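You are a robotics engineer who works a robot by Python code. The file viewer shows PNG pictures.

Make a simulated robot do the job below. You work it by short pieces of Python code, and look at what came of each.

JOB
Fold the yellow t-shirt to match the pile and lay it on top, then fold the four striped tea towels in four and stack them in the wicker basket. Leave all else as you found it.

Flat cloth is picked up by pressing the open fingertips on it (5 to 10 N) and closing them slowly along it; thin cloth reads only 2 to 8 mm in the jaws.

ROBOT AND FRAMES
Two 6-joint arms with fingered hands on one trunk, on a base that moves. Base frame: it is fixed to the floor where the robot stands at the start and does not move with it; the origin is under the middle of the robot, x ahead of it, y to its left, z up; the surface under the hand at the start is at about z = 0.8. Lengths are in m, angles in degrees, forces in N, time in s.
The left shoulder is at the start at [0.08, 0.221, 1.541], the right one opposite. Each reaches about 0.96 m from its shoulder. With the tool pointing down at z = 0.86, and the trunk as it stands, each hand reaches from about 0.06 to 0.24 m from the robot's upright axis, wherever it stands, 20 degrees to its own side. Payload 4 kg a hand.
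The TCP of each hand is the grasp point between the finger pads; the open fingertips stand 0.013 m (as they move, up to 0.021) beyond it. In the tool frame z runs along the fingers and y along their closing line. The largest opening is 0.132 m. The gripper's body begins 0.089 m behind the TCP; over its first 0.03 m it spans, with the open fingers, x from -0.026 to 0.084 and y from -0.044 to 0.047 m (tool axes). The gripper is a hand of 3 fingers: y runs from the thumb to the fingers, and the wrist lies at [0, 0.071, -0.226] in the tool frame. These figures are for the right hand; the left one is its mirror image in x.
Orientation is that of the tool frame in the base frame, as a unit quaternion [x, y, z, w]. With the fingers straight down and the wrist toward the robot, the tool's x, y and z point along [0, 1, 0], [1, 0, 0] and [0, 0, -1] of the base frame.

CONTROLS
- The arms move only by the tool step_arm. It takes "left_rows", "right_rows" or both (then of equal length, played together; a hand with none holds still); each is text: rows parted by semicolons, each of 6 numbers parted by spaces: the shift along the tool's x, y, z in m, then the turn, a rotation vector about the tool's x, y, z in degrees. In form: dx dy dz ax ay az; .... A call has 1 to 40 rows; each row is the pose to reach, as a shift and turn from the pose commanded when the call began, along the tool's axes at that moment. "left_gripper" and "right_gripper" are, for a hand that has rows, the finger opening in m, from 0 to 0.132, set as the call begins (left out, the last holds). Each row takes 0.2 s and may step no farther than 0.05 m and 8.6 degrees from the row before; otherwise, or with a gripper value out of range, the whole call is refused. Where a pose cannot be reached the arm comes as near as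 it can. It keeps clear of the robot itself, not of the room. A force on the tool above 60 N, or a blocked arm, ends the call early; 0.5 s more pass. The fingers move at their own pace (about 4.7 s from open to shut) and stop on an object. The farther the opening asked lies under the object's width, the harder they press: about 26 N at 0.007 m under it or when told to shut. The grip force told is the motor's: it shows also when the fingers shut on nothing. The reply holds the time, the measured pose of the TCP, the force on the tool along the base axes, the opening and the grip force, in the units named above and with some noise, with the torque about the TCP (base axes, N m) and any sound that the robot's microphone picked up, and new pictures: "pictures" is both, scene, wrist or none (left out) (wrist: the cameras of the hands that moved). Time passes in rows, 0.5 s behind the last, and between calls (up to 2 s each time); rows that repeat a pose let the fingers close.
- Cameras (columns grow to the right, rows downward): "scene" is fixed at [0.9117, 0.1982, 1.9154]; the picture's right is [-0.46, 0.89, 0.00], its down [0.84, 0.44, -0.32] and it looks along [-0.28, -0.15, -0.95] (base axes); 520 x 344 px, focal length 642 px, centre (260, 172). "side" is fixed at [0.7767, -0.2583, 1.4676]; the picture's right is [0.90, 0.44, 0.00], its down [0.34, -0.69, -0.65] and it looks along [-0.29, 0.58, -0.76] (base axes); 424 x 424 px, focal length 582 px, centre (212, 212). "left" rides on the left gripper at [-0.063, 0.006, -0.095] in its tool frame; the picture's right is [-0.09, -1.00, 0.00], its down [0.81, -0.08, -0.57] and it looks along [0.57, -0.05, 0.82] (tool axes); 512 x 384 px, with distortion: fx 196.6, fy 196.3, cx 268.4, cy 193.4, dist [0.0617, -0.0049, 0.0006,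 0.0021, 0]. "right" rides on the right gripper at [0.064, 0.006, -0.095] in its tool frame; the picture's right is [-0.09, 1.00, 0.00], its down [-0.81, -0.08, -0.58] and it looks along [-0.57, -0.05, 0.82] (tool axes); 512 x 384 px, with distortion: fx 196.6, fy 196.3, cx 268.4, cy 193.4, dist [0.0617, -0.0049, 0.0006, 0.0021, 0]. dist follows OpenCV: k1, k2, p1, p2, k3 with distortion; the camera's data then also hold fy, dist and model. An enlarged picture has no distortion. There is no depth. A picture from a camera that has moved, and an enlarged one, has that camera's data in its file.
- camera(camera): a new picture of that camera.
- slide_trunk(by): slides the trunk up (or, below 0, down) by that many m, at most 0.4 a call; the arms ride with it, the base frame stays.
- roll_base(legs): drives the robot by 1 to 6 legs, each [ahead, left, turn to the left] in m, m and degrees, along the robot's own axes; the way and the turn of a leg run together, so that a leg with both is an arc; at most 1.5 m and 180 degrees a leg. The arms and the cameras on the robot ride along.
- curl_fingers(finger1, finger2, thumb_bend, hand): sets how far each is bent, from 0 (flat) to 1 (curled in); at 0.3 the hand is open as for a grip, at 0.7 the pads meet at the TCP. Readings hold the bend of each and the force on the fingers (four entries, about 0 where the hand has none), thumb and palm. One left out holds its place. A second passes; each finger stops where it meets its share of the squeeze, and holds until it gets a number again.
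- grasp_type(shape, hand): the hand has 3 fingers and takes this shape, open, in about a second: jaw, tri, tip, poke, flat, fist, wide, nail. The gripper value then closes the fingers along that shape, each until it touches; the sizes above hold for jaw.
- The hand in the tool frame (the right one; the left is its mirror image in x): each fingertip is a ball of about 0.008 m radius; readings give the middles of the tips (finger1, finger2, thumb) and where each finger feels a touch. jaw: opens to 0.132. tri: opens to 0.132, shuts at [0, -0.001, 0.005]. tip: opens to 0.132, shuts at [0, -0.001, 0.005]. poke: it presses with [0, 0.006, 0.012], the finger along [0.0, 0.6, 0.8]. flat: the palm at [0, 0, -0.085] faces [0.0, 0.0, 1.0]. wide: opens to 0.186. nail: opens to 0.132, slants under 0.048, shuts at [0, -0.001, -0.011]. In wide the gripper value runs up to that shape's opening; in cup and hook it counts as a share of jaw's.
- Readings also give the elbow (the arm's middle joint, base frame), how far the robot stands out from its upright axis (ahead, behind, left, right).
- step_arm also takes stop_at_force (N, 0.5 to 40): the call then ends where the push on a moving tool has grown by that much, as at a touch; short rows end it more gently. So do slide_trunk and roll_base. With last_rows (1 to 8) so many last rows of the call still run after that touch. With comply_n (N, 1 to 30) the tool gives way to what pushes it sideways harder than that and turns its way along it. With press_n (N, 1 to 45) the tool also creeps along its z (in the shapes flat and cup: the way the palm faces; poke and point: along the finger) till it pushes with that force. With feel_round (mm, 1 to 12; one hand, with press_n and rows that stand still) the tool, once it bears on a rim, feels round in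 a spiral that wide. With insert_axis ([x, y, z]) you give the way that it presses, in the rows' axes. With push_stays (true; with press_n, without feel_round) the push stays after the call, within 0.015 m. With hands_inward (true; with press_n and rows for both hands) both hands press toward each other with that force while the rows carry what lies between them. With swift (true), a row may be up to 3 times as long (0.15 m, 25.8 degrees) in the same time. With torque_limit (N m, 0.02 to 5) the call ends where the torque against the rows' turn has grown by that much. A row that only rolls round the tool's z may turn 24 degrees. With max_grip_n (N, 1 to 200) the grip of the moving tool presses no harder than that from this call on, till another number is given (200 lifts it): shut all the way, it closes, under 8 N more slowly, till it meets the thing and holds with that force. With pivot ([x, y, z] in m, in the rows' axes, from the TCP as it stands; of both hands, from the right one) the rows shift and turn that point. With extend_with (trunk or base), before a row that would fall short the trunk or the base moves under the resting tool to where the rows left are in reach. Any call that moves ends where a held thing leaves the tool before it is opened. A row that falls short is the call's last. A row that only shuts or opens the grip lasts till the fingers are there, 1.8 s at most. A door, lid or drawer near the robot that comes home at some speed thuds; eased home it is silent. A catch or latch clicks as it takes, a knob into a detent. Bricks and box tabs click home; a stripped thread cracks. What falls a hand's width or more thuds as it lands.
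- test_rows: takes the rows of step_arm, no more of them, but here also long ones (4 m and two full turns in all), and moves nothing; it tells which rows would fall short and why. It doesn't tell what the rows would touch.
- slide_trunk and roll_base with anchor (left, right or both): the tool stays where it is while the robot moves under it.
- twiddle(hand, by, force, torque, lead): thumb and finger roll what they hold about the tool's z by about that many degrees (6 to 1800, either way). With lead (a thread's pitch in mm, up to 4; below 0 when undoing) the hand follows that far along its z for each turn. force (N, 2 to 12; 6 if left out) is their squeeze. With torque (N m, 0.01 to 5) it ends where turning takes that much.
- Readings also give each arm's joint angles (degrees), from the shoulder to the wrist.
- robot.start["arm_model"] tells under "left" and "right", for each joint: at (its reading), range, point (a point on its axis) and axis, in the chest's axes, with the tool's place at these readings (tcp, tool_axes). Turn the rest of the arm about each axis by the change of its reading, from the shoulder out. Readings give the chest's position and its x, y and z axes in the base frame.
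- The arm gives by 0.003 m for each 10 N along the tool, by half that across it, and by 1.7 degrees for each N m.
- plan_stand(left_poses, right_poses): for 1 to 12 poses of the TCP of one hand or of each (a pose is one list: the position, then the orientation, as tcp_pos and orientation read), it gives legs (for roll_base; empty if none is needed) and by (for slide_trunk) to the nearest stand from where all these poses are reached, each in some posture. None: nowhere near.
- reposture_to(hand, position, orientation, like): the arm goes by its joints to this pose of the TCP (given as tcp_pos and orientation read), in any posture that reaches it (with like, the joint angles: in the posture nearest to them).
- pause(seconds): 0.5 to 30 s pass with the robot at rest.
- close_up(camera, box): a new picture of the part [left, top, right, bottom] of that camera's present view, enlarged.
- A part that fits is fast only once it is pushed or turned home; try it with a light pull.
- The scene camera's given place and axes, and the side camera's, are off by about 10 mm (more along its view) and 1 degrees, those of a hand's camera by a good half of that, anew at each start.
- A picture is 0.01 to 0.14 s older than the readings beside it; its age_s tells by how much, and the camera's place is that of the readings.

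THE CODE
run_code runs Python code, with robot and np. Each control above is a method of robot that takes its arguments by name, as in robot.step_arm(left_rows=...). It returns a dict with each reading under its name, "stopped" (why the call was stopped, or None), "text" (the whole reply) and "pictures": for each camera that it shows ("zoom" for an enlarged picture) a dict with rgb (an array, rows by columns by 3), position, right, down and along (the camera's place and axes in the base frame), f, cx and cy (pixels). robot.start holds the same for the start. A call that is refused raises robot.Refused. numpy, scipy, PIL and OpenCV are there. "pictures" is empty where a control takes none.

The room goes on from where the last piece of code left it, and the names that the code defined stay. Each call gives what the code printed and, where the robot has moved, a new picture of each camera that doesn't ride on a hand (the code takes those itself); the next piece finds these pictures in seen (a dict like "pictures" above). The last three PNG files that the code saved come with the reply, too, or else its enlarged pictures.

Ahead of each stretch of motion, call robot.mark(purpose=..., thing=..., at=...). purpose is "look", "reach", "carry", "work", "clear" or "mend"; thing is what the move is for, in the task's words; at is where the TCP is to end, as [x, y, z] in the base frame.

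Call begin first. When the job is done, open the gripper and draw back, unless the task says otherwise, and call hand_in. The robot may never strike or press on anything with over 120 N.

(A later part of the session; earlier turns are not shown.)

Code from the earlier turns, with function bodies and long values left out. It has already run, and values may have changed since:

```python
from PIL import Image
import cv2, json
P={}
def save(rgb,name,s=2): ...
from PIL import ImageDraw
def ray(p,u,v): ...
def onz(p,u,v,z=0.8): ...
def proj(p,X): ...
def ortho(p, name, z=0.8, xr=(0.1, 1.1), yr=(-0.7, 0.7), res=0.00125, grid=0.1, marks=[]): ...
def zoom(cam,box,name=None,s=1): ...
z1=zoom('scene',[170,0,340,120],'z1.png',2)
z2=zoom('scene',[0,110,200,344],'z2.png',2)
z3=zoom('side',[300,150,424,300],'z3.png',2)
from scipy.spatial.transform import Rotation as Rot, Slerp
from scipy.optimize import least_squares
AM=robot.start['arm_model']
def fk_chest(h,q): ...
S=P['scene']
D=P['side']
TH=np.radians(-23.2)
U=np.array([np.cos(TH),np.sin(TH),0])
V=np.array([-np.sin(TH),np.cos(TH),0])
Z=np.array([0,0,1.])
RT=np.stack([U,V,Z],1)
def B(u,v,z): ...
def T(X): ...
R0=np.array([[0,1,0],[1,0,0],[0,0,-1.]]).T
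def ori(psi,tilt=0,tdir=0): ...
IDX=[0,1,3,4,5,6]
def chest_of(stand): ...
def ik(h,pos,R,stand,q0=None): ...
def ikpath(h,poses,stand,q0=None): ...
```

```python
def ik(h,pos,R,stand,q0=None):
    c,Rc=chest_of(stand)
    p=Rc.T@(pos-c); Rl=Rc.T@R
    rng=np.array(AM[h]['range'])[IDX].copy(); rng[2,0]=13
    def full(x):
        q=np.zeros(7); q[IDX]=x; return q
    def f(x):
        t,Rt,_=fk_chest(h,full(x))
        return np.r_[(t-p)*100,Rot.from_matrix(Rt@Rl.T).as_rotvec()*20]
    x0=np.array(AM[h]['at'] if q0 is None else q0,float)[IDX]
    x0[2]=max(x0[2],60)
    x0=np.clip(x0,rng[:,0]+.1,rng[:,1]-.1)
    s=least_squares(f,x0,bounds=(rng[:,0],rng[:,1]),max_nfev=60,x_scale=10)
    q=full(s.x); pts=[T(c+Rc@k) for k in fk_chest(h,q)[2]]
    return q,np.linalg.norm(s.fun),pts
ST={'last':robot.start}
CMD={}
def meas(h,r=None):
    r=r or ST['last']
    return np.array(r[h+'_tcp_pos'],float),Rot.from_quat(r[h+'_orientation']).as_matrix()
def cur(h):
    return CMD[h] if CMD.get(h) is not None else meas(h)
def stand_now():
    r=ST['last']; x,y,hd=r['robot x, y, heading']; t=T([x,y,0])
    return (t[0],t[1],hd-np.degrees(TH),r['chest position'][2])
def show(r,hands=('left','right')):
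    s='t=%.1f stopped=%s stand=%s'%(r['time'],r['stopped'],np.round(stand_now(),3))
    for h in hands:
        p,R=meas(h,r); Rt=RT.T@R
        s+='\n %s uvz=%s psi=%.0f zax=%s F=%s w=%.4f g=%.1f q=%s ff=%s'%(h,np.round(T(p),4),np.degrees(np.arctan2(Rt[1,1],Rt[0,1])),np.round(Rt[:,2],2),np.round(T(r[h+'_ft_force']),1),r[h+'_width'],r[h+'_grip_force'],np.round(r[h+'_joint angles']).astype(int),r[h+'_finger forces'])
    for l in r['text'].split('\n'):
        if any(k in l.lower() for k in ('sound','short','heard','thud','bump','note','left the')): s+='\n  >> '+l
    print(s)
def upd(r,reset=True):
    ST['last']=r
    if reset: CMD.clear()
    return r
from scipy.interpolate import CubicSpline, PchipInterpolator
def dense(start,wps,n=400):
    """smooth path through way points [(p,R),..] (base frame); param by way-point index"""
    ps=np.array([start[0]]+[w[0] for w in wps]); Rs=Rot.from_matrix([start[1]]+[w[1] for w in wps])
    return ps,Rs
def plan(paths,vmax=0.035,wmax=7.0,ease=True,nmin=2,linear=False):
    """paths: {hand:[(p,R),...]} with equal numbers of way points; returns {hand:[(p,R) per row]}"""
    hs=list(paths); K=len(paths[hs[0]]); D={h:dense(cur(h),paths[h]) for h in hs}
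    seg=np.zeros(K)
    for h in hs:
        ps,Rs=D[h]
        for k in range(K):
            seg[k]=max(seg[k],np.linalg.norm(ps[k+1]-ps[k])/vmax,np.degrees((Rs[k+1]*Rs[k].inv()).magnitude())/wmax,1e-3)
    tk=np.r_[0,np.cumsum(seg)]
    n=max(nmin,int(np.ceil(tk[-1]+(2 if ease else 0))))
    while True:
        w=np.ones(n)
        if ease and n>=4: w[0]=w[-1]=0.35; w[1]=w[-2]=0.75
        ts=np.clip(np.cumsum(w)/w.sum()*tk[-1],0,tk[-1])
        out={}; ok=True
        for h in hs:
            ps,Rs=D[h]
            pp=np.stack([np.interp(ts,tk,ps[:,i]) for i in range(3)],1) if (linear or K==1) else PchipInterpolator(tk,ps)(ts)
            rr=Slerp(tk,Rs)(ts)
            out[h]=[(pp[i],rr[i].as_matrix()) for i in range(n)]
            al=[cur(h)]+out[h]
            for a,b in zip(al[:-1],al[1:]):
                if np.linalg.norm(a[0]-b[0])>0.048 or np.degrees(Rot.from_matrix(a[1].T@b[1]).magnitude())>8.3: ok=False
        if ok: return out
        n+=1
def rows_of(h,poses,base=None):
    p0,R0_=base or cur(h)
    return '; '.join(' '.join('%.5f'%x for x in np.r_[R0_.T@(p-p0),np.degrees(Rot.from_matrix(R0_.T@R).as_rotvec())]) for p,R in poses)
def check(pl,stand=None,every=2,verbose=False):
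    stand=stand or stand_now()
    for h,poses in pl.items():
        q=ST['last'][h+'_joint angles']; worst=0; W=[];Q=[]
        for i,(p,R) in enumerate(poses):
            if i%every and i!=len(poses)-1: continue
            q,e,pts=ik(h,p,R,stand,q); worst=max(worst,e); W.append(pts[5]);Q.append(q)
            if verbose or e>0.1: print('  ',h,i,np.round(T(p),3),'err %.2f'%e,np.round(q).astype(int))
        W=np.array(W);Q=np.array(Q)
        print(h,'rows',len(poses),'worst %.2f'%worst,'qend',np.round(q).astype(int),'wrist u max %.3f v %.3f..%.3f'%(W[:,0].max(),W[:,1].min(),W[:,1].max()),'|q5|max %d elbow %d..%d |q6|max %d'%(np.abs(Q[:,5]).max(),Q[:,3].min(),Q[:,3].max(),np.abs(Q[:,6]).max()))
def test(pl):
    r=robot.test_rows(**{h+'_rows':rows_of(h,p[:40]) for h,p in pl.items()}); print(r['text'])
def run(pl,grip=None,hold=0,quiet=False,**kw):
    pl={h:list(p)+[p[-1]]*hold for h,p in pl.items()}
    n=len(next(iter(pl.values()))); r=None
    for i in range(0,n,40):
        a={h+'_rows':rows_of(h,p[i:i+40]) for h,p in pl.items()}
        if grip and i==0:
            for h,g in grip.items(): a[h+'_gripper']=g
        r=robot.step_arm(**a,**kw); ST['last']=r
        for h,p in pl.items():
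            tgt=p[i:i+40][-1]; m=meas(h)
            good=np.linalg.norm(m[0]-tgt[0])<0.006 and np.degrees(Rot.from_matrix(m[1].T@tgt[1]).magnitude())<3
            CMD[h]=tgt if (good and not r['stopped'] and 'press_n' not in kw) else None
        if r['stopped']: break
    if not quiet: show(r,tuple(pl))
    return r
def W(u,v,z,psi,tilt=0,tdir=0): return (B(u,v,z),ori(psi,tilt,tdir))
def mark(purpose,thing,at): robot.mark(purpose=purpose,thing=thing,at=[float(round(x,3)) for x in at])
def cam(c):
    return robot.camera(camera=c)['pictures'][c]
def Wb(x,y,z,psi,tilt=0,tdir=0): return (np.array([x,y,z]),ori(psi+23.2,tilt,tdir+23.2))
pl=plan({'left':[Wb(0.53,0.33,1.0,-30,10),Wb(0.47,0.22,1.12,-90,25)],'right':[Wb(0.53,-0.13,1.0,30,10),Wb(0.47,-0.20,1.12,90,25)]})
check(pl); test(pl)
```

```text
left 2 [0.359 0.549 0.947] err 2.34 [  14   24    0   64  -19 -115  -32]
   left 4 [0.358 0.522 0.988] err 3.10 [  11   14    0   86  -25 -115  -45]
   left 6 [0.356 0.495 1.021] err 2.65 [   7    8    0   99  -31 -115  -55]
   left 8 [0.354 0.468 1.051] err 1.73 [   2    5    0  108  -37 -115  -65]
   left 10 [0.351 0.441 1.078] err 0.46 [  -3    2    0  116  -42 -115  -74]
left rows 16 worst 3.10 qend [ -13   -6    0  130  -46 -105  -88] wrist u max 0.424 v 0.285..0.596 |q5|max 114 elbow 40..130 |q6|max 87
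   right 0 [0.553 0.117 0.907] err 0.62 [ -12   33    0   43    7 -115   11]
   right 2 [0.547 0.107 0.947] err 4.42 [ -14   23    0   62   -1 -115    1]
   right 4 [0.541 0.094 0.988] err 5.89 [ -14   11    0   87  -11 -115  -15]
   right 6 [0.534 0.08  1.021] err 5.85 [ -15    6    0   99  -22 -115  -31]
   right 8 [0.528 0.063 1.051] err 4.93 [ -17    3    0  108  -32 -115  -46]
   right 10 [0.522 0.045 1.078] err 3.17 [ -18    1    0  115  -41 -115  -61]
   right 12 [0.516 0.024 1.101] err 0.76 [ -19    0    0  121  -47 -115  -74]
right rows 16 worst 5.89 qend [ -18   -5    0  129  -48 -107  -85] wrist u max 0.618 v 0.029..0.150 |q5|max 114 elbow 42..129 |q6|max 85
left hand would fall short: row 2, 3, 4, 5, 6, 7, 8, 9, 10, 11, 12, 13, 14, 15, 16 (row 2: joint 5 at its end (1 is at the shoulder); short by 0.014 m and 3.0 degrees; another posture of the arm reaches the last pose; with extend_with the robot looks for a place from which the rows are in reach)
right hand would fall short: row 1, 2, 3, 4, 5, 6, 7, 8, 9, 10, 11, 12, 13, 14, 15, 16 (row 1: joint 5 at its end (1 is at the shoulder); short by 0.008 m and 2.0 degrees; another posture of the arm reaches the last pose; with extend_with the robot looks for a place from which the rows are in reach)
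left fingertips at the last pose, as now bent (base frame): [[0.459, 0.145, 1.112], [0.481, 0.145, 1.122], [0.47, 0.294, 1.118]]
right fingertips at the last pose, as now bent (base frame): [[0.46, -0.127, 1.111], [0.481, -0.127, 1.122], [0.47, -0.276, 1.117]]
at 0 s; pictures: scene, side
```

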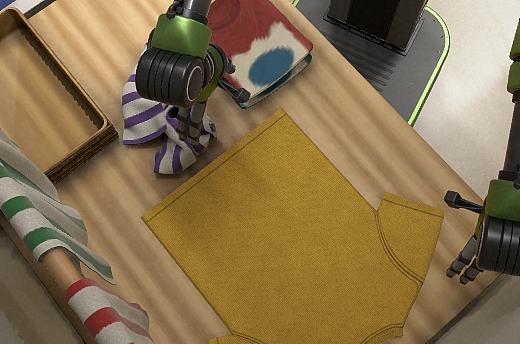

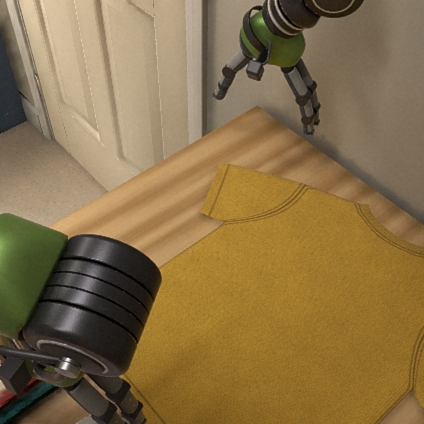

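```python
pl=plan({'left':[Wb(0.55,0.36,0.93,-12,18),Wb(0.52,0.30,1.0,-45,32),Wb(0.49,0.22,1.12,-90,32)],'right':[Wb(0.55,-0.125,0.925,8,20),Wb(0.53,-0.17,1.0,45,36),Wb(0.49,-0.22,1.12,90,32)]})
check(pl); test(pl)
```

```text
left rows 18 worst 0.00 qend [-14  -8   0 129 -47 -98 -81] wrist u max 0.420 v 0.283..0.597 |q5|max 112 elbow 40..129 |q6|max 81
right rows 18 worst 0.05 qend [-14  -8   0 129 -47 -98 -81] wrist u max 0.611 v 0.009..0.144 |q5|max 114 elbow 47..129 |q6|max 81
right hand would fall short: row 2, 3 (row 2: joint 5 at its end (1 is at the shoulder); short by 0.009 m and 5.0 degrees; another posture of the arm reaches the last pose; with extend_with the robot looks for a place from which the rows are in reach)
left fingertips at the last pose, as now bent (base frame): [[0.481, 0.145, 1.111], [0.501, 0.145, 1.124], [0.49, 0.294, 1.118]]
right fingertips at the last pose, as now bent (base frame): [[0.481, -0.147, 1.11], [0.501, -0.147, 1.123], [0.491, -0.296, 1.118]]
at 0 s; pictures: scene, side
```

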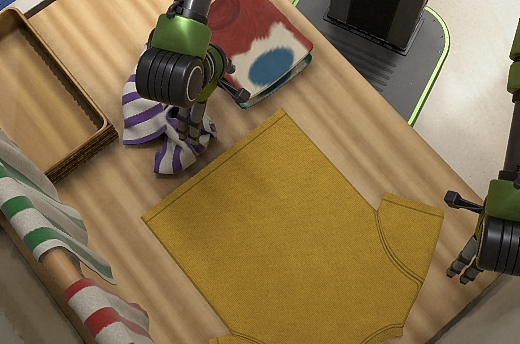

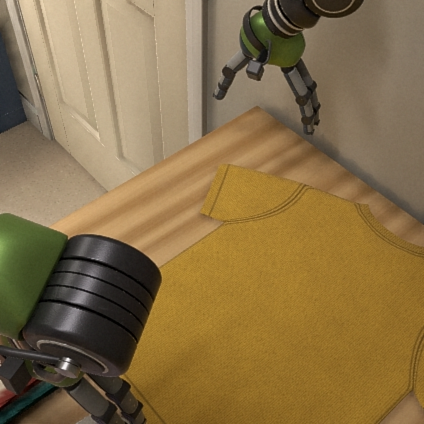

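```python
pl=plan({'left':[Wb(0.55,0.36,0.93,-12,18),Wb(0.52,0.30,1.0,-45,32),Wb(0.49,0.22,1.12,-90,32)],'right':[Wb(0.545,-0.125,0.912,5,20),Wb(0.53,-0.17,1.0,45,38),Wb(0.49,-0.22,1.12,90,32)]})
test(pl)
mark('look','striped tea towels and rail',pl['right'][-1][0])
r=run(pl,grip={'left':0.05,'right':0.05})
L1=cam('left');R1=cam('right')
save(L1['rgb'],'left.png',2);save(R1['rgb'],'right.png',2)
```

```text
every row is in reach
left fingertips at the last pose, as now bent (base frame): [[0.481, 0.145, 1.111], [0.501, 0.145, 1.124], [0.49, 0.294, 1.118]]
right fingertips at the last pose, as now bent (base frame): [[0.481, -0.147, 1.11], [0.501, -0.147, 1.123], [0.491, -0.296, 1.118]]
t=5.0 stopped=None stand=[ 0.    -0.001 23.1    1.541]
 left uvz=[0.363 0.394 1.121] psi=-67 zax=[ 0.49  0.21 -0.85] F=[-0.7  0.9 -0.1] w=0.0496 g=0.2 q=[-14  -8   0 130 -47 -98 -81] ff=[0.0, 0.1, 0.0, 0.0, 0.0, 0.0]
 right uvz=[ 0.537 -0.01   1.121] psi=113 zax=[ 0.49  0.21 -0.85] F=[ 0.8 -0.2 -2.3] w=0.0487 g=0.0 q=[-14  -8   0 130 -47 -98 -81] ff=[0.0, 0.0, 0.1, 0.0, 0.0, 0.0]
at 5 s; pictures: scene, side, left.png, right.png
```

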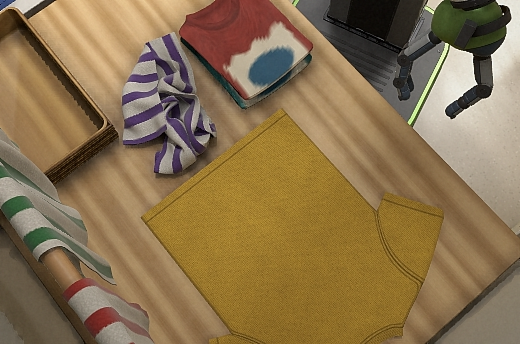

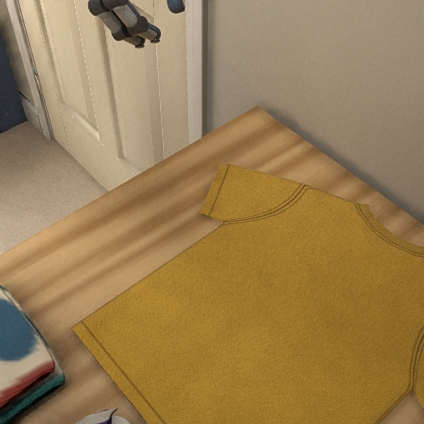

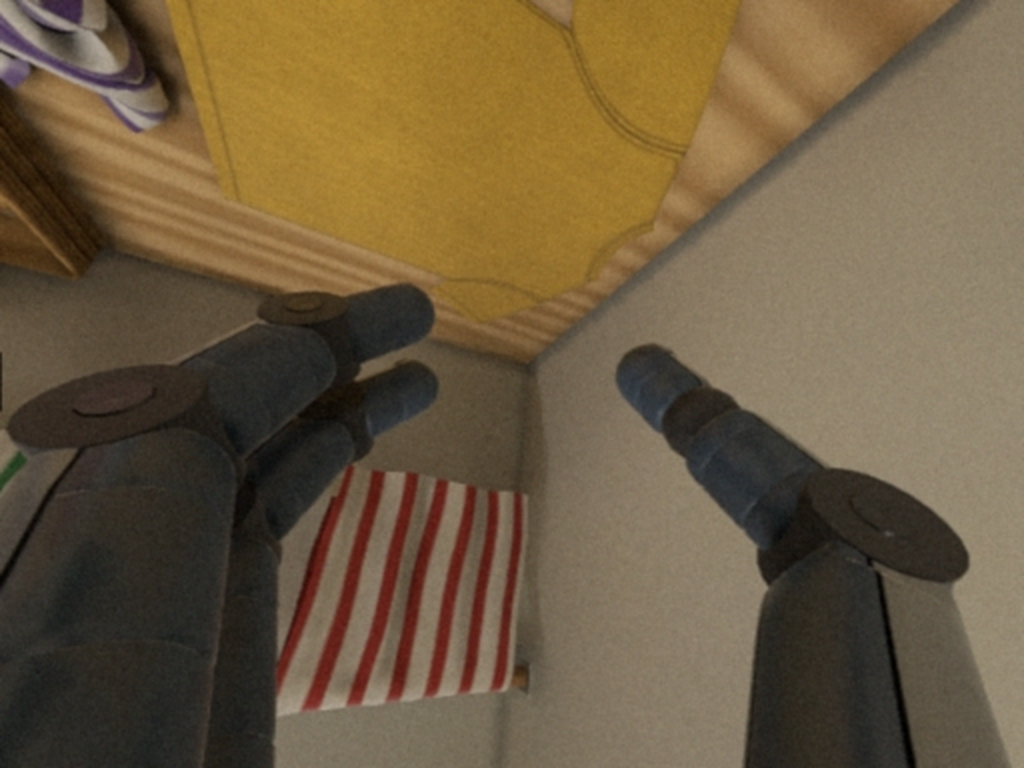

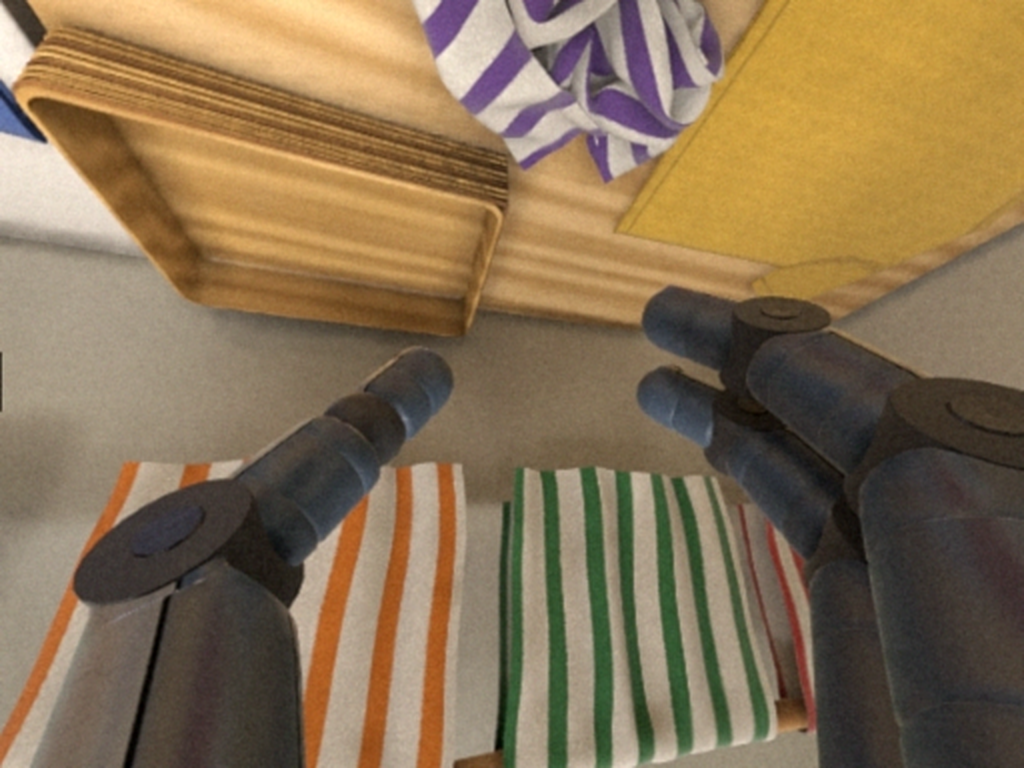

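```python
def tri(*obs):
    A=np.zeros((3,3)); b=np.zeros(3); rs=[]
    for p,u,v in obs:
        o,d=ray(p,u,v); M=np.eye(3)-np.outer(d,d); A+=M; b+=M@o; rs.append((o,M))
    X=np.linalg.solve(A,b)
    return T(X),[round(float(np.linalg.norm(M@(X-o))),4) for o,M in rs]
def plane_img(p,name,plane='z',c=0.8,ar=(0.2,1.0),br=(-0.45,0.7),res=0.001,grid=0.1,marks=[],lines=[]):
    """table frame. plane z: up=u (ar), left=v (br). plane u: up=z (ar), left=v"""
    a=np.arange(ar[1],ar[0],-res); b=np.arange(br[1],br[0],-res)
    A,Bb=np.meshgrid(a,b,indexing='ij'); C=np.full_like(A,c)
    X=np.stack([A,Bb,C],-1) if plane=='z' else np.stack([C,Bb,A],-1)
    uv=proj(p,X@RT.T).astype(np.float32)
    im=Image.fromarray(cv2.remap(np.asarray(p['rgb']).astype(np.uint8),uv[...,0]-0.5,uv[...,1]-0.5,cv2.INTER_CUBIC)); dr=ImageDraw.Draw(im,'RGBA')
    if grid:
        for x in np.arange(np.ceil(ar[0]/grid)*grid,ar[1],grid):
            r=(ar[1]-x)/res; dr.line([(0,r),(im.width,r)],fill=(0,255,255,60)); dr.text((2,r+1),('u' if plane=='z' else 'z')+'%.2f'%x,fill=(0,255,255,255))
        for y in np.arange(np.ceil(br[0]/grid)*grid,br[1],grid):
            cc=(br[1]-y)/res; dr.line([(cc,0),(cc,im.height)],fill=(0,255,255,60)); dr.text((cc+2,2),'v%.2f'%y,fill=(0,255,255,255))
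    for m in marks:
        r=(ar[1]-m[0])/res; cc=(br[1]-m[1])/res; dr.ellipse([cc-4,r-4,cc+4,r+4],outline=(255,0,255,255),width=2)
    for l in lines:
        dr.line([((br[1]-m[1])/res,(ar[1]-m[0])/res) for m in l],fill=(255,0,255,200))
    if name: im.save(name)
    return im
S1=cam('scene')
plane_img(S1,'a.png')
plane_img(R1,'b.png')
plane_img(L1,'c.png')
print('green top-left corner',tri((R1,389,368),(S1,38.5,260)))
print('green bottom-left',tri((R1,358,238),(S1,116,284)))
print('red right top',tri((R1,403,358),(S1,70,286)))
print('table back corner',T(onz(L1,264.5,182)), T(onz(R1,245,155)),T(onz(R1,315,163)))
```

```text
green top-left corner (array([0.846, 0.329, 1.333]), [0.0015, 0.0015])
green bottom-left (array([0.827, 0.323, 1.087]), [0.0051, 0.0051])
red right top (array([0.839, 0.362, 1.32 ]), [0.0012, 0.0012])
table back corner [0.948 0.665 0.8  ] [0.97  0.071 0.8  ] [0.956 0.322 0.8  ]
at 5 s; pictures: a.png, b.png, c.png
```

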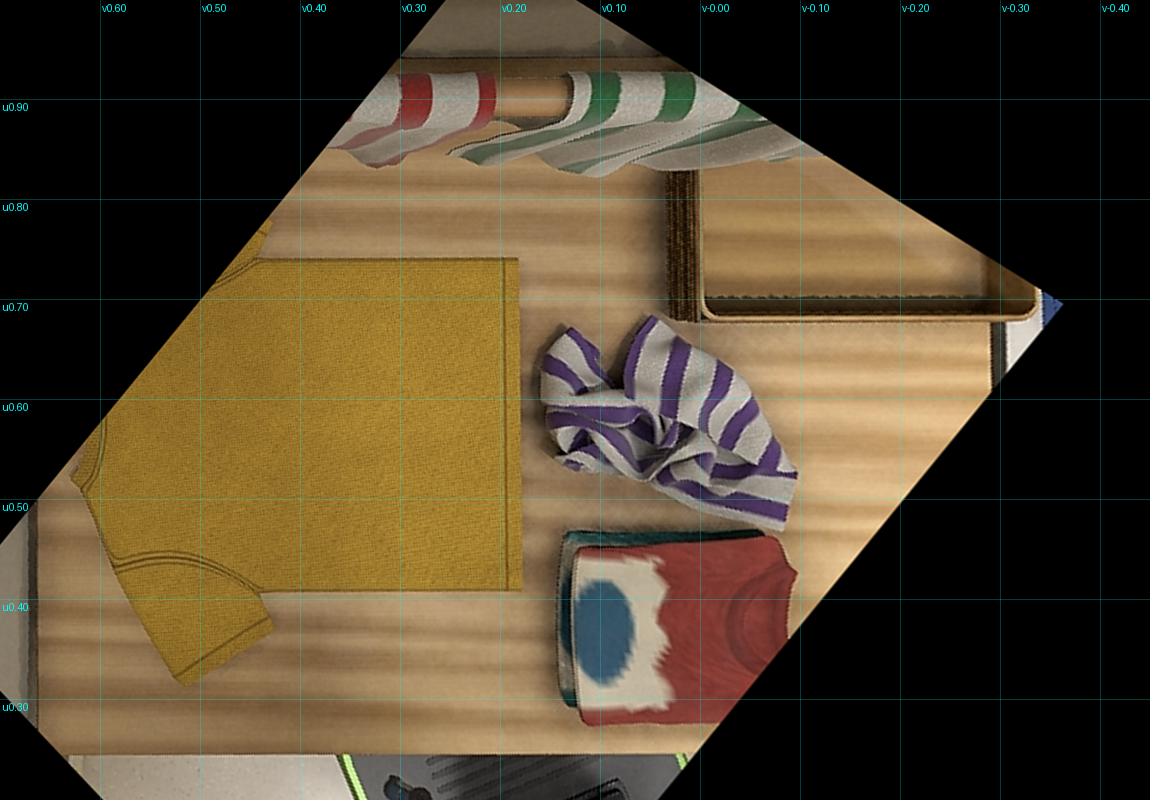

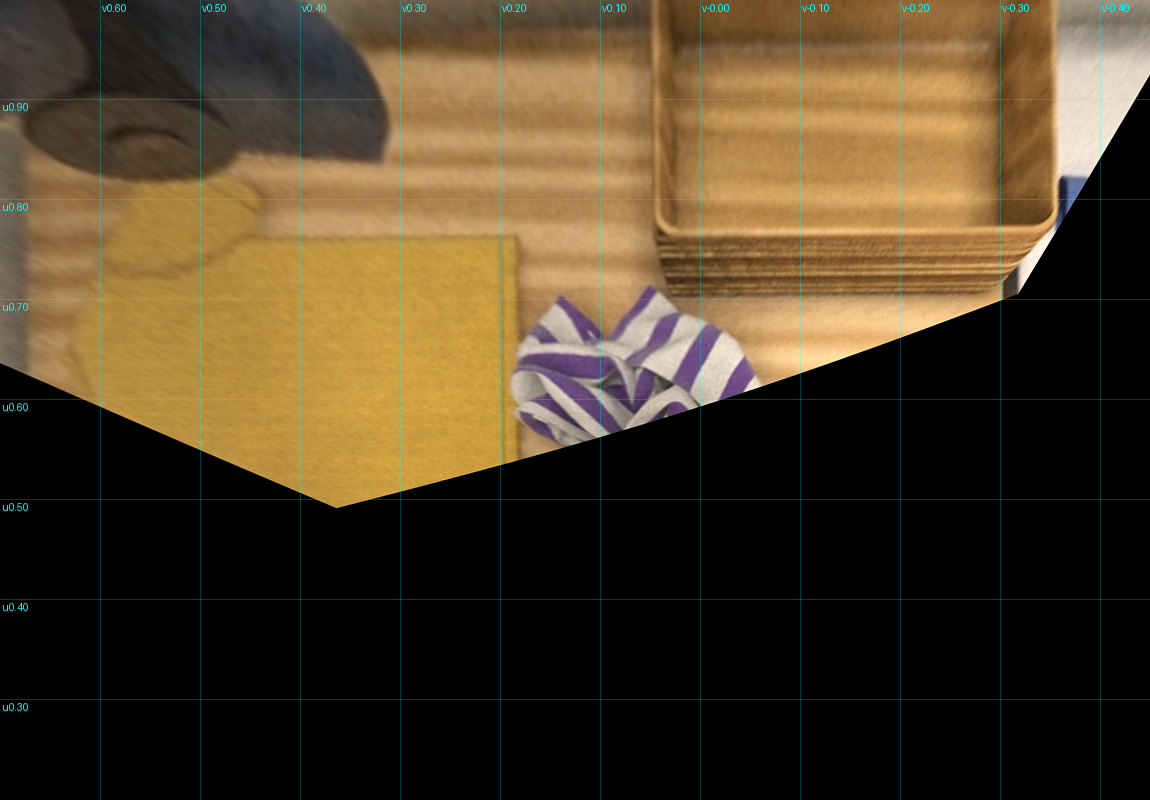

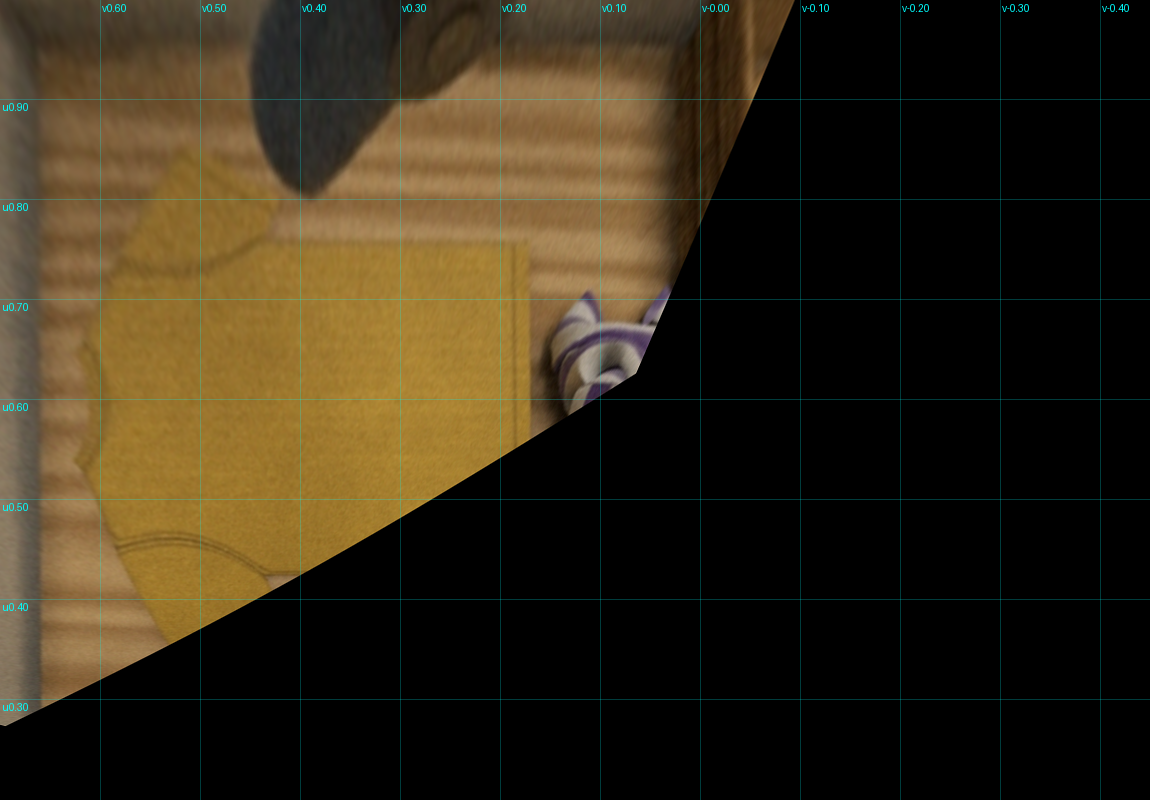

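```python
a=plane_img(R1,None,'u',0.845,(0.9,1.45),(-0.45,0.7)); b=plane_img(L1,None,'u',0.845,(0.9,1.45),(-0.45,0.7))
im=Image.new('RGB',(a.width,a.height*2)); im.paste(a,(0,0)); im.paste(b,(0,a.height)); im.save('a.png')
z1=zoom('scene',[110,0,330,180],'z1.png',2.2)
z2=zoom('side',[0,270,150,424],'z2.png',2)
```

```text
at 5 s; pictures: a.png, z1.png, z2.png
```

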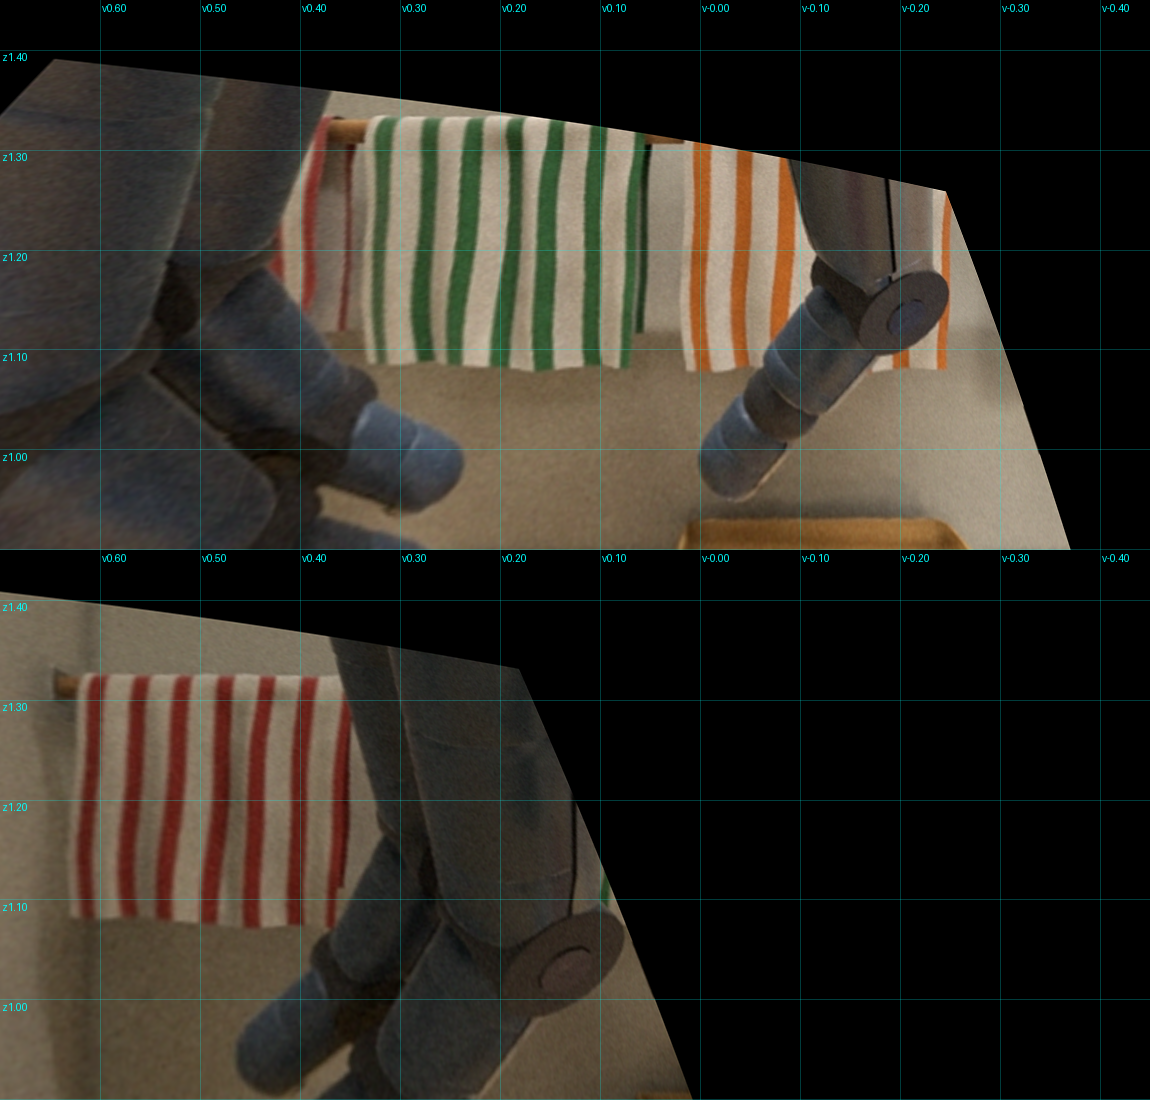

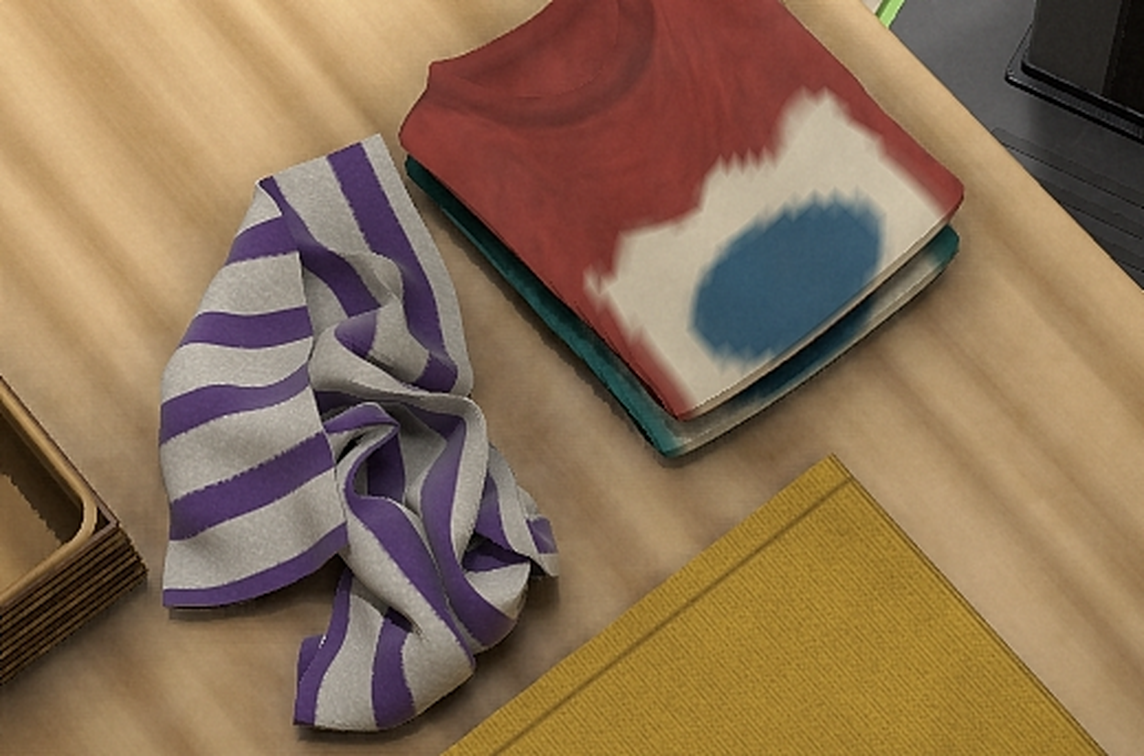

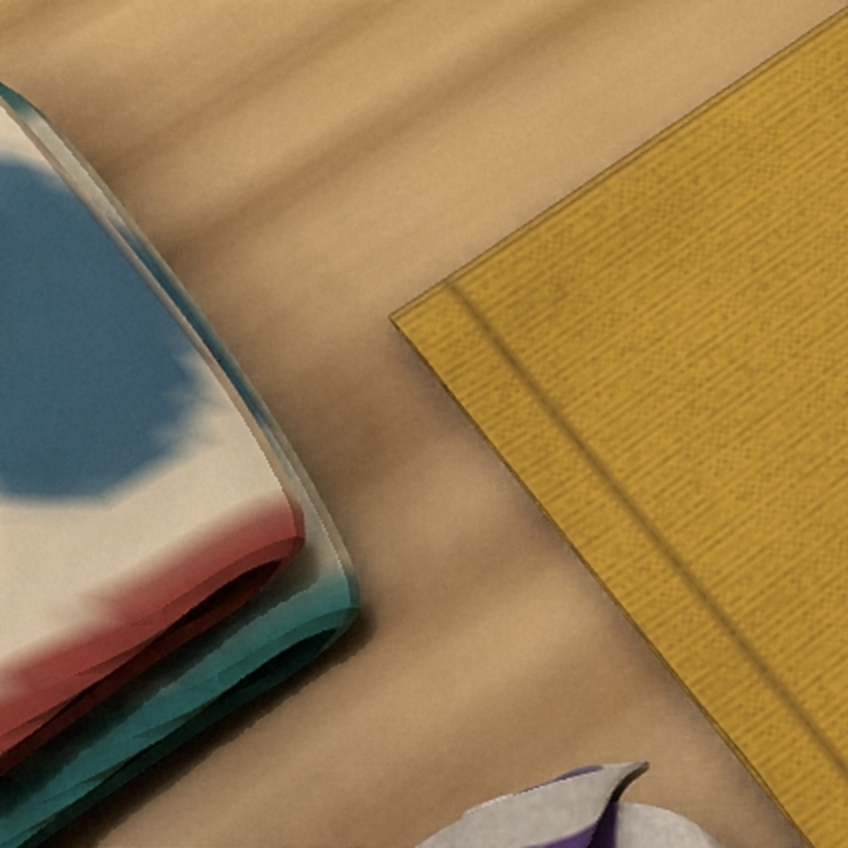

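```python
def chain(h,st,pts,q):
    s=''
    for (u,v,z,psi,tilt) in pts:
        q,e,pp=ik(h,B(u,v,z),ori(psi,tilt),st,q); s+='\n    %s e=%.1f q=%s elbow=%s wrist=%s'%((u,v,z,psi,tilt),e,np.round(q).astype(int),np.round(pp[3],2),np.round(pp[5],2))
    print(h,s); return q
for st in ((0.06,0.29,0,1.42),(0.10,0.29,0,1.40)):
    print(st)
    chain('left',st,[(0.4,0.49,1.0,-120,10),(0.36,0.49,0.812,-155,0),(0.5,0.49,0.92,-155,0),(0.64,0.49,0.812,-155,0),(0.80,0.49,0.812,-165,0)],r['left_joint angles'])
    chain('right',st,[(0.4,0.2,1.0,120,10),(0.43,0.2,0.812,160,0),(0.43,0.2,0.812,180,0),(0.5,0.2,0.88,180,0),(0.56,0.2,0.812,180,0),(0.74,0.2,0.812,180,0)],r['right_joint angles'])
print(r['stands out'])
```

```text
(0.06, 0.29, 0, 1.42)
left 
    (0.4, 0.49, 1.0, -120, 10) e=0.0 q=[ -24  -22    0  145  -45 -104 -112] elbow=[0.05 0.55 1.06] wrist=[0.33 0.43 1.22]
    (0.36, 0.49, 0.812, -155, 0) e=0.0 q=[ -18  -34    0  122  -30  -60 -128] elbow=[-0.03  0.57  1.09] wrist=[0.3  0.46 1.04]
    (0.5, 0.49, 0.92, -155, 0) e=0.0 q=[ -10  -10    0  124  -22  -80 -148] elbow=[0.11 0.52 1.04] wrist=[0.44 0.46 1.15]
    (0.64, 0.49, 0.812, -155, 0) e=0.0 q=[  -7    9    0   84  -23  -60 -143] elbow=[0.23 0.5  1.06] wrist=[0.58 0.46 1.04]
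    (0.8, 0.49, 0.812, -165, 0) e=0.0 q=[  -4   40    0   36  -19  -39 -150] elbow=[0.41 0.49 1.16] wrist=[0.73 0.47 1.04]
right 
    (0.4, 0.2, 1.0, 120, 10) e=1.2 q=[ -45  -13    0  138  -52 -115 -100] elbow=[0.11 0.04 1.05] wrist=[0.32 0.25 1.21]
    (0.43, 0.2, 0.812, 160, 0) e=0.0 q=[ -35  -17    0  111  -34  -72 -121] elbow=[0.08 0.03 1.05] wrist=[0.36 0.22 1.04]
    (0.43, 0.2, 0.812, 180, 0) e=0.0 q=[ -31  -19    0  113  -22  -60 -144] elbow=[0.06 0.02 1.05] wrist=[0.36 0.2  1.04]
    (0.5, 0.2, 0.88, 180, 0) e=0.0 q=[ -24   -9    0  116  -16  -70 -155] elbow=[0.12 0.06 1.04] wrist=[0.43 0.2  1.11]
    (0.56, 0.2, 0.812, 180, 0) e=0.0 q=[ -21   -2    0   97  -15  -58 -156] elbow=[0.17 0.08 1.04] wrist=[0.49 0.2  1.04]
    (0.74, 0.2, 0.812, 180, 0) e=0.0 q=[ -14   28    0   57  -12  -46 -161] elbow=[0.34 0.12 1.11] wrist=[0.67 0.2  1.04]
(0.1, 0.29, 0, 1.4)
left 
    (0.4, 0.49, 1.0, -120, 10) e=2.3 q=[ -32  -23    0  147  -52 -112 -111] elbow=[0.09 0.57 1.04] wrist=[0.35 0.41 1.2 ]
    (0.36, 0.49, 0.812, -155, 0) e=0.0 q=[ -24  -40    0  128  -33  -63 -122] elbow=[-0.02  0.6   1.09] wrist=[0.3  0.46 1.04]
    (0.5, 0.49, 0.92, -155, 0) e=0.0 q=[ -11  -16    0  132  -22  -83 -148] elbow=[0.12 0.52 1.03] wrist=[0.44 0.46 1.15]
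    (0.64, 0.49, 0.812, -155, 0) e=0.0 q=[  -7    2    0   95  -22  -64 -144] elbow=[0.23 0.5  1.03] wrist=[0.58 0.46 1.04]
    (0.8, 0.49, 0.812, -165, 0) e=0.0 q=[  -4   28    0   59  -16  -50 -155] elbow=[0.39 0.5  1.09] wrist=[0.73 0.47 1.04]
right 
    (0.4, 0.2, 1.0, 120, 10) e=3.0 q=[ -50  -19    0  145  -52 -115  -98] elbow=[0.12 0.   1.03] wrist=[0.32 0.23 1.2 ]
    (0.43, 0.2, 0.812, 160, 0) e=0.0 q=[ -40  -22    0  118  -35  -77 -117] elbow=[0.1  0.   1.04] wrist=[0.36 0.22 1.04]
    (0.43, 0.2, 0.812, 180, 0) e=0.0 q=[ -36  -25    0  120  -25  -64 -139] elbow=[ 0.08 -0.    1.04] wrist=[0.36 0.2  1.04]
    (0.5, 0.2, 0.88, 180, 0) e=0.0 q=[ -28  -14    0  123  -18  -74 -153] elbow=[0.13 0.04 1.03] wrist=[0.43 0.2  1.11]
    (0.56, 0.2, 0.812, 180, 0) e=0.0 q=[ -23   -7    0  106  -16  -62 -154] elbow=[0.17 0.07 1.02] wrist=[0.49 0.2  1.04]
    (0.74, 0.2, 0.812, 180, 0) e=0.0 q=[ -15   20    0   73  -12  -54 -161] elbow=[0.34 0.11 1.06] wrist=[0.67 0.2  1.04]
[0.52, 0.29, 0.31, 0.31]
at 5 s; pictures: none, as the robot has not moved
```

```python
def leg_to(u,v,hd):
    su,sv,sh,_=stand_now(); th=np.radians(hd-sh)
    d=Rot.from_euler('z',-(np.radians(sh)+th/2)).as_matrix()@np.array([u-su,v-sv,0])
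    k=1 if abs(th)<1e-4 else (th/2)/np.sin(th/2)
    return [float(d[0]*k),float(d[1]*k),float(np.degrees(th))]
lg=leg_to(0.06,0.27,0); print(lg)
mark('reach','yellow t-shirt',B(0.55,0.49,1.12))
r=upd(robot.roll_base(legs=[lg])); show(r)
L2=cam('left');R2=cam('right')
save(L2['rgb'][::-1,::-1],'left.png',2);save(R2['rgb'][::-1,::-1],'right.png',2)
```

```text
[0.11364771524400627, 0.25506712920900243, -23.099999999999998]
t=7.0 stopped=None stand=[ 0.06   0.269 -0.3    1.541]
 left uvz=[0.546 0.482 1.122] psi=-90 zax=[ 0.53 -0.   -0.85] F=[ 0.7  1.6 -0.1] w=0.0496 g=0.0 q=[-14  -8   0 130 -47 -98 -81] ff=[0.1, 0.0, 0.0, 0.0, 0.1, 0.0]
 right uvz=[0.545 0.042 1.121] psi=90 zax=[ 0.53 -0.   -0.85] F=[ 0.6 -0.5 -1.5] w=0.0487 g=0.1 q=[-14  -8   0 130 -47 -98 -81] ff=[0.0, 0.0, 0.0, 0.0, 0.1, 0.0]
at 7 s; pictures: scene, side, left.png, right.png
```

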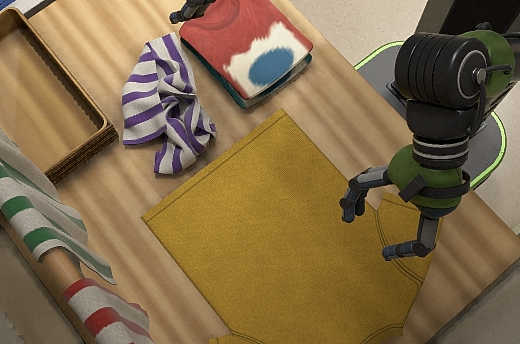

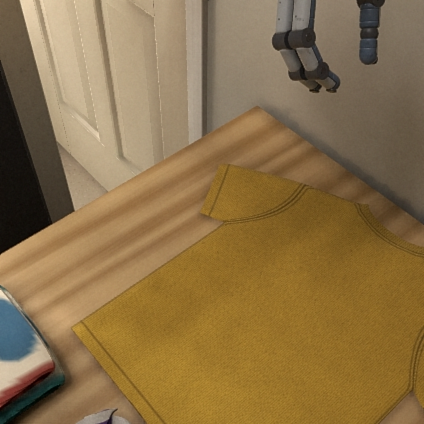

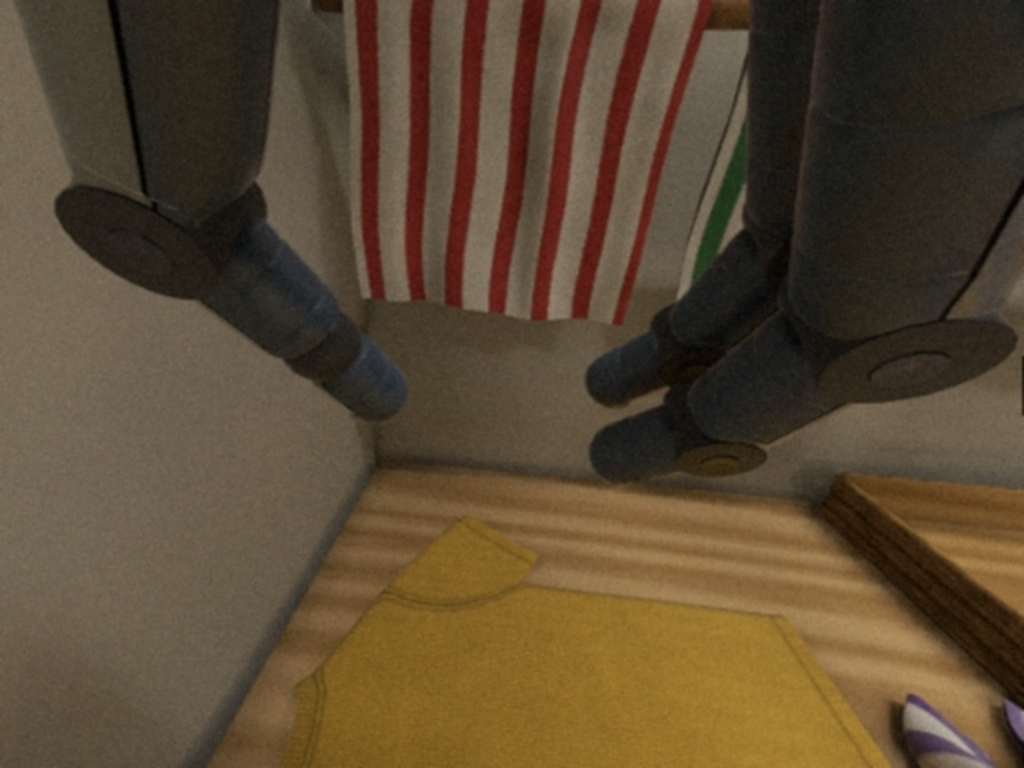

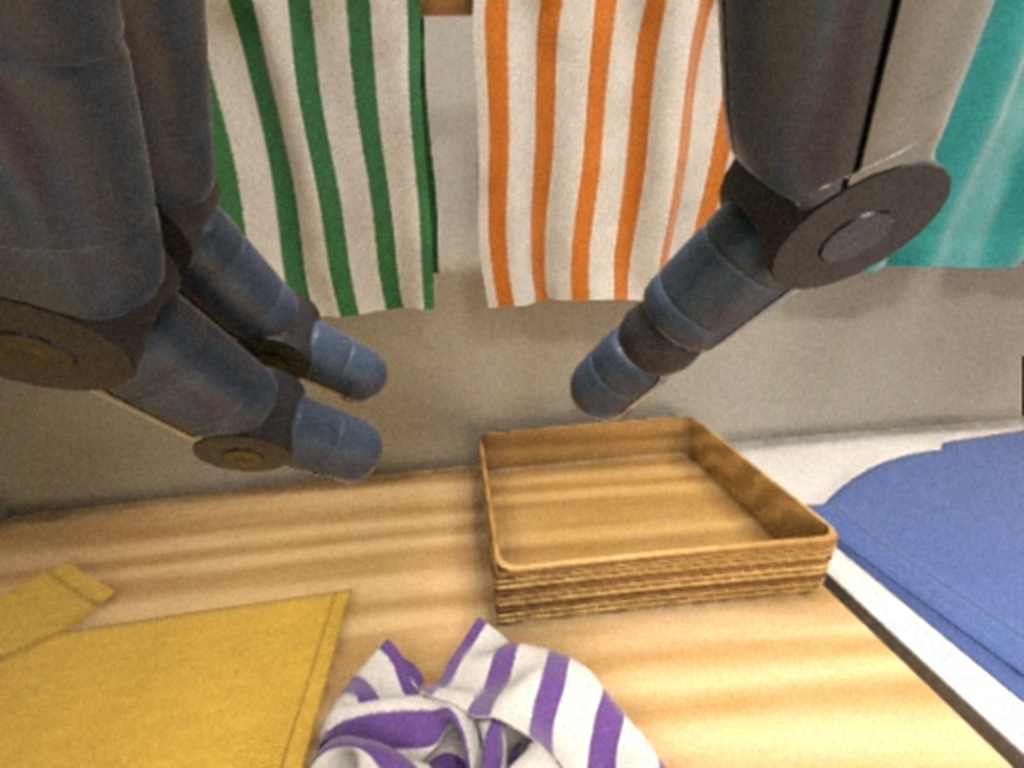

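```python
def tips(h,r=None):
    r=r or ST['last']; p,R=meas(h,r); return [p+R@np.array(t) for t in r[h+'_fingertips']]
def zoom_at(c,ref,X,half,name=None,pts=[],s=2):
    uv=proj(ref,X); H,Wd=ref['rgb'].shape[:2]
    hx=half*Wd/H
    x0=np.clip(uv[0]-hx,0,Wd-2*hx); y0=np.clip(uv[1]-half,0,H-2*half)
    p=zoom(c,[int(x0),int(y0),int(x0+2*hx),int(y0+2*half)])
    im=Image.fromarray(p['rgb']).resize((int(p['rgb'].shape[1]*s),int(p['rgb'].shape[0]*s)),Image.LANCZOS); dr=ImageDraw.Draw(im)
    for X_ in pts:
        a=proj(p,X_)*s; dr.ellipse([a[0]-4,a[1]-4,a[0]+4,a[1]+4],outline=(255,0,255),width=2)
    if name: im.save(name)
    return p,im
r2=ST['last']
tl=tips('left'); tr_=tips('right')
S2=cam('scene'); D2=cam('side')
zA,_=zoom_at('scene',S2,np.mean(tl,0),40,'a.png',tl)
zB,_=zoom_at('side',D2,np.mean(tl,0),55,'b.png',tl)
zC,_=zoom_at('scene',S2,np.mean(tr_,0),30,'c.png',tr_)
for z_,t_ in ((zA,tl),(zB,tl),(zC,tr_)): print([np.round(proj(z_,t)*2) for t in t_], 'radius px',2*z_['f']*0.008/np.linalg.norm(t_[0]-z_['position']))
print({k:v for k,v in zA.items() if k!='rgb'})
```

```text
[array([463., 201.]), array([373., 266.]), array([729., 578.])] radius px 52.620877660298724
[array([241., 511.]), array([383., 506.]), array([661., 285.])] radius px 60.9409063079726
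[array([696., 219.]), array([555., 255.]), array([ 318., -127.])] radius px 61.32493802141417
{'position': array([0.912, 0.198, 1.915]), 'right': array([-0.462,  0.887,  0.   ]), 'down': array([ 0.841,  0.438, -0.318]), 'along': array([-0.282, -0.147, -0.948]), 'f': 2758.6, 'cx': -141.8, 'cy': -81.6, 'age_s': 0.043}
at 7 s; pictures: a.png, b.png, c.png
```

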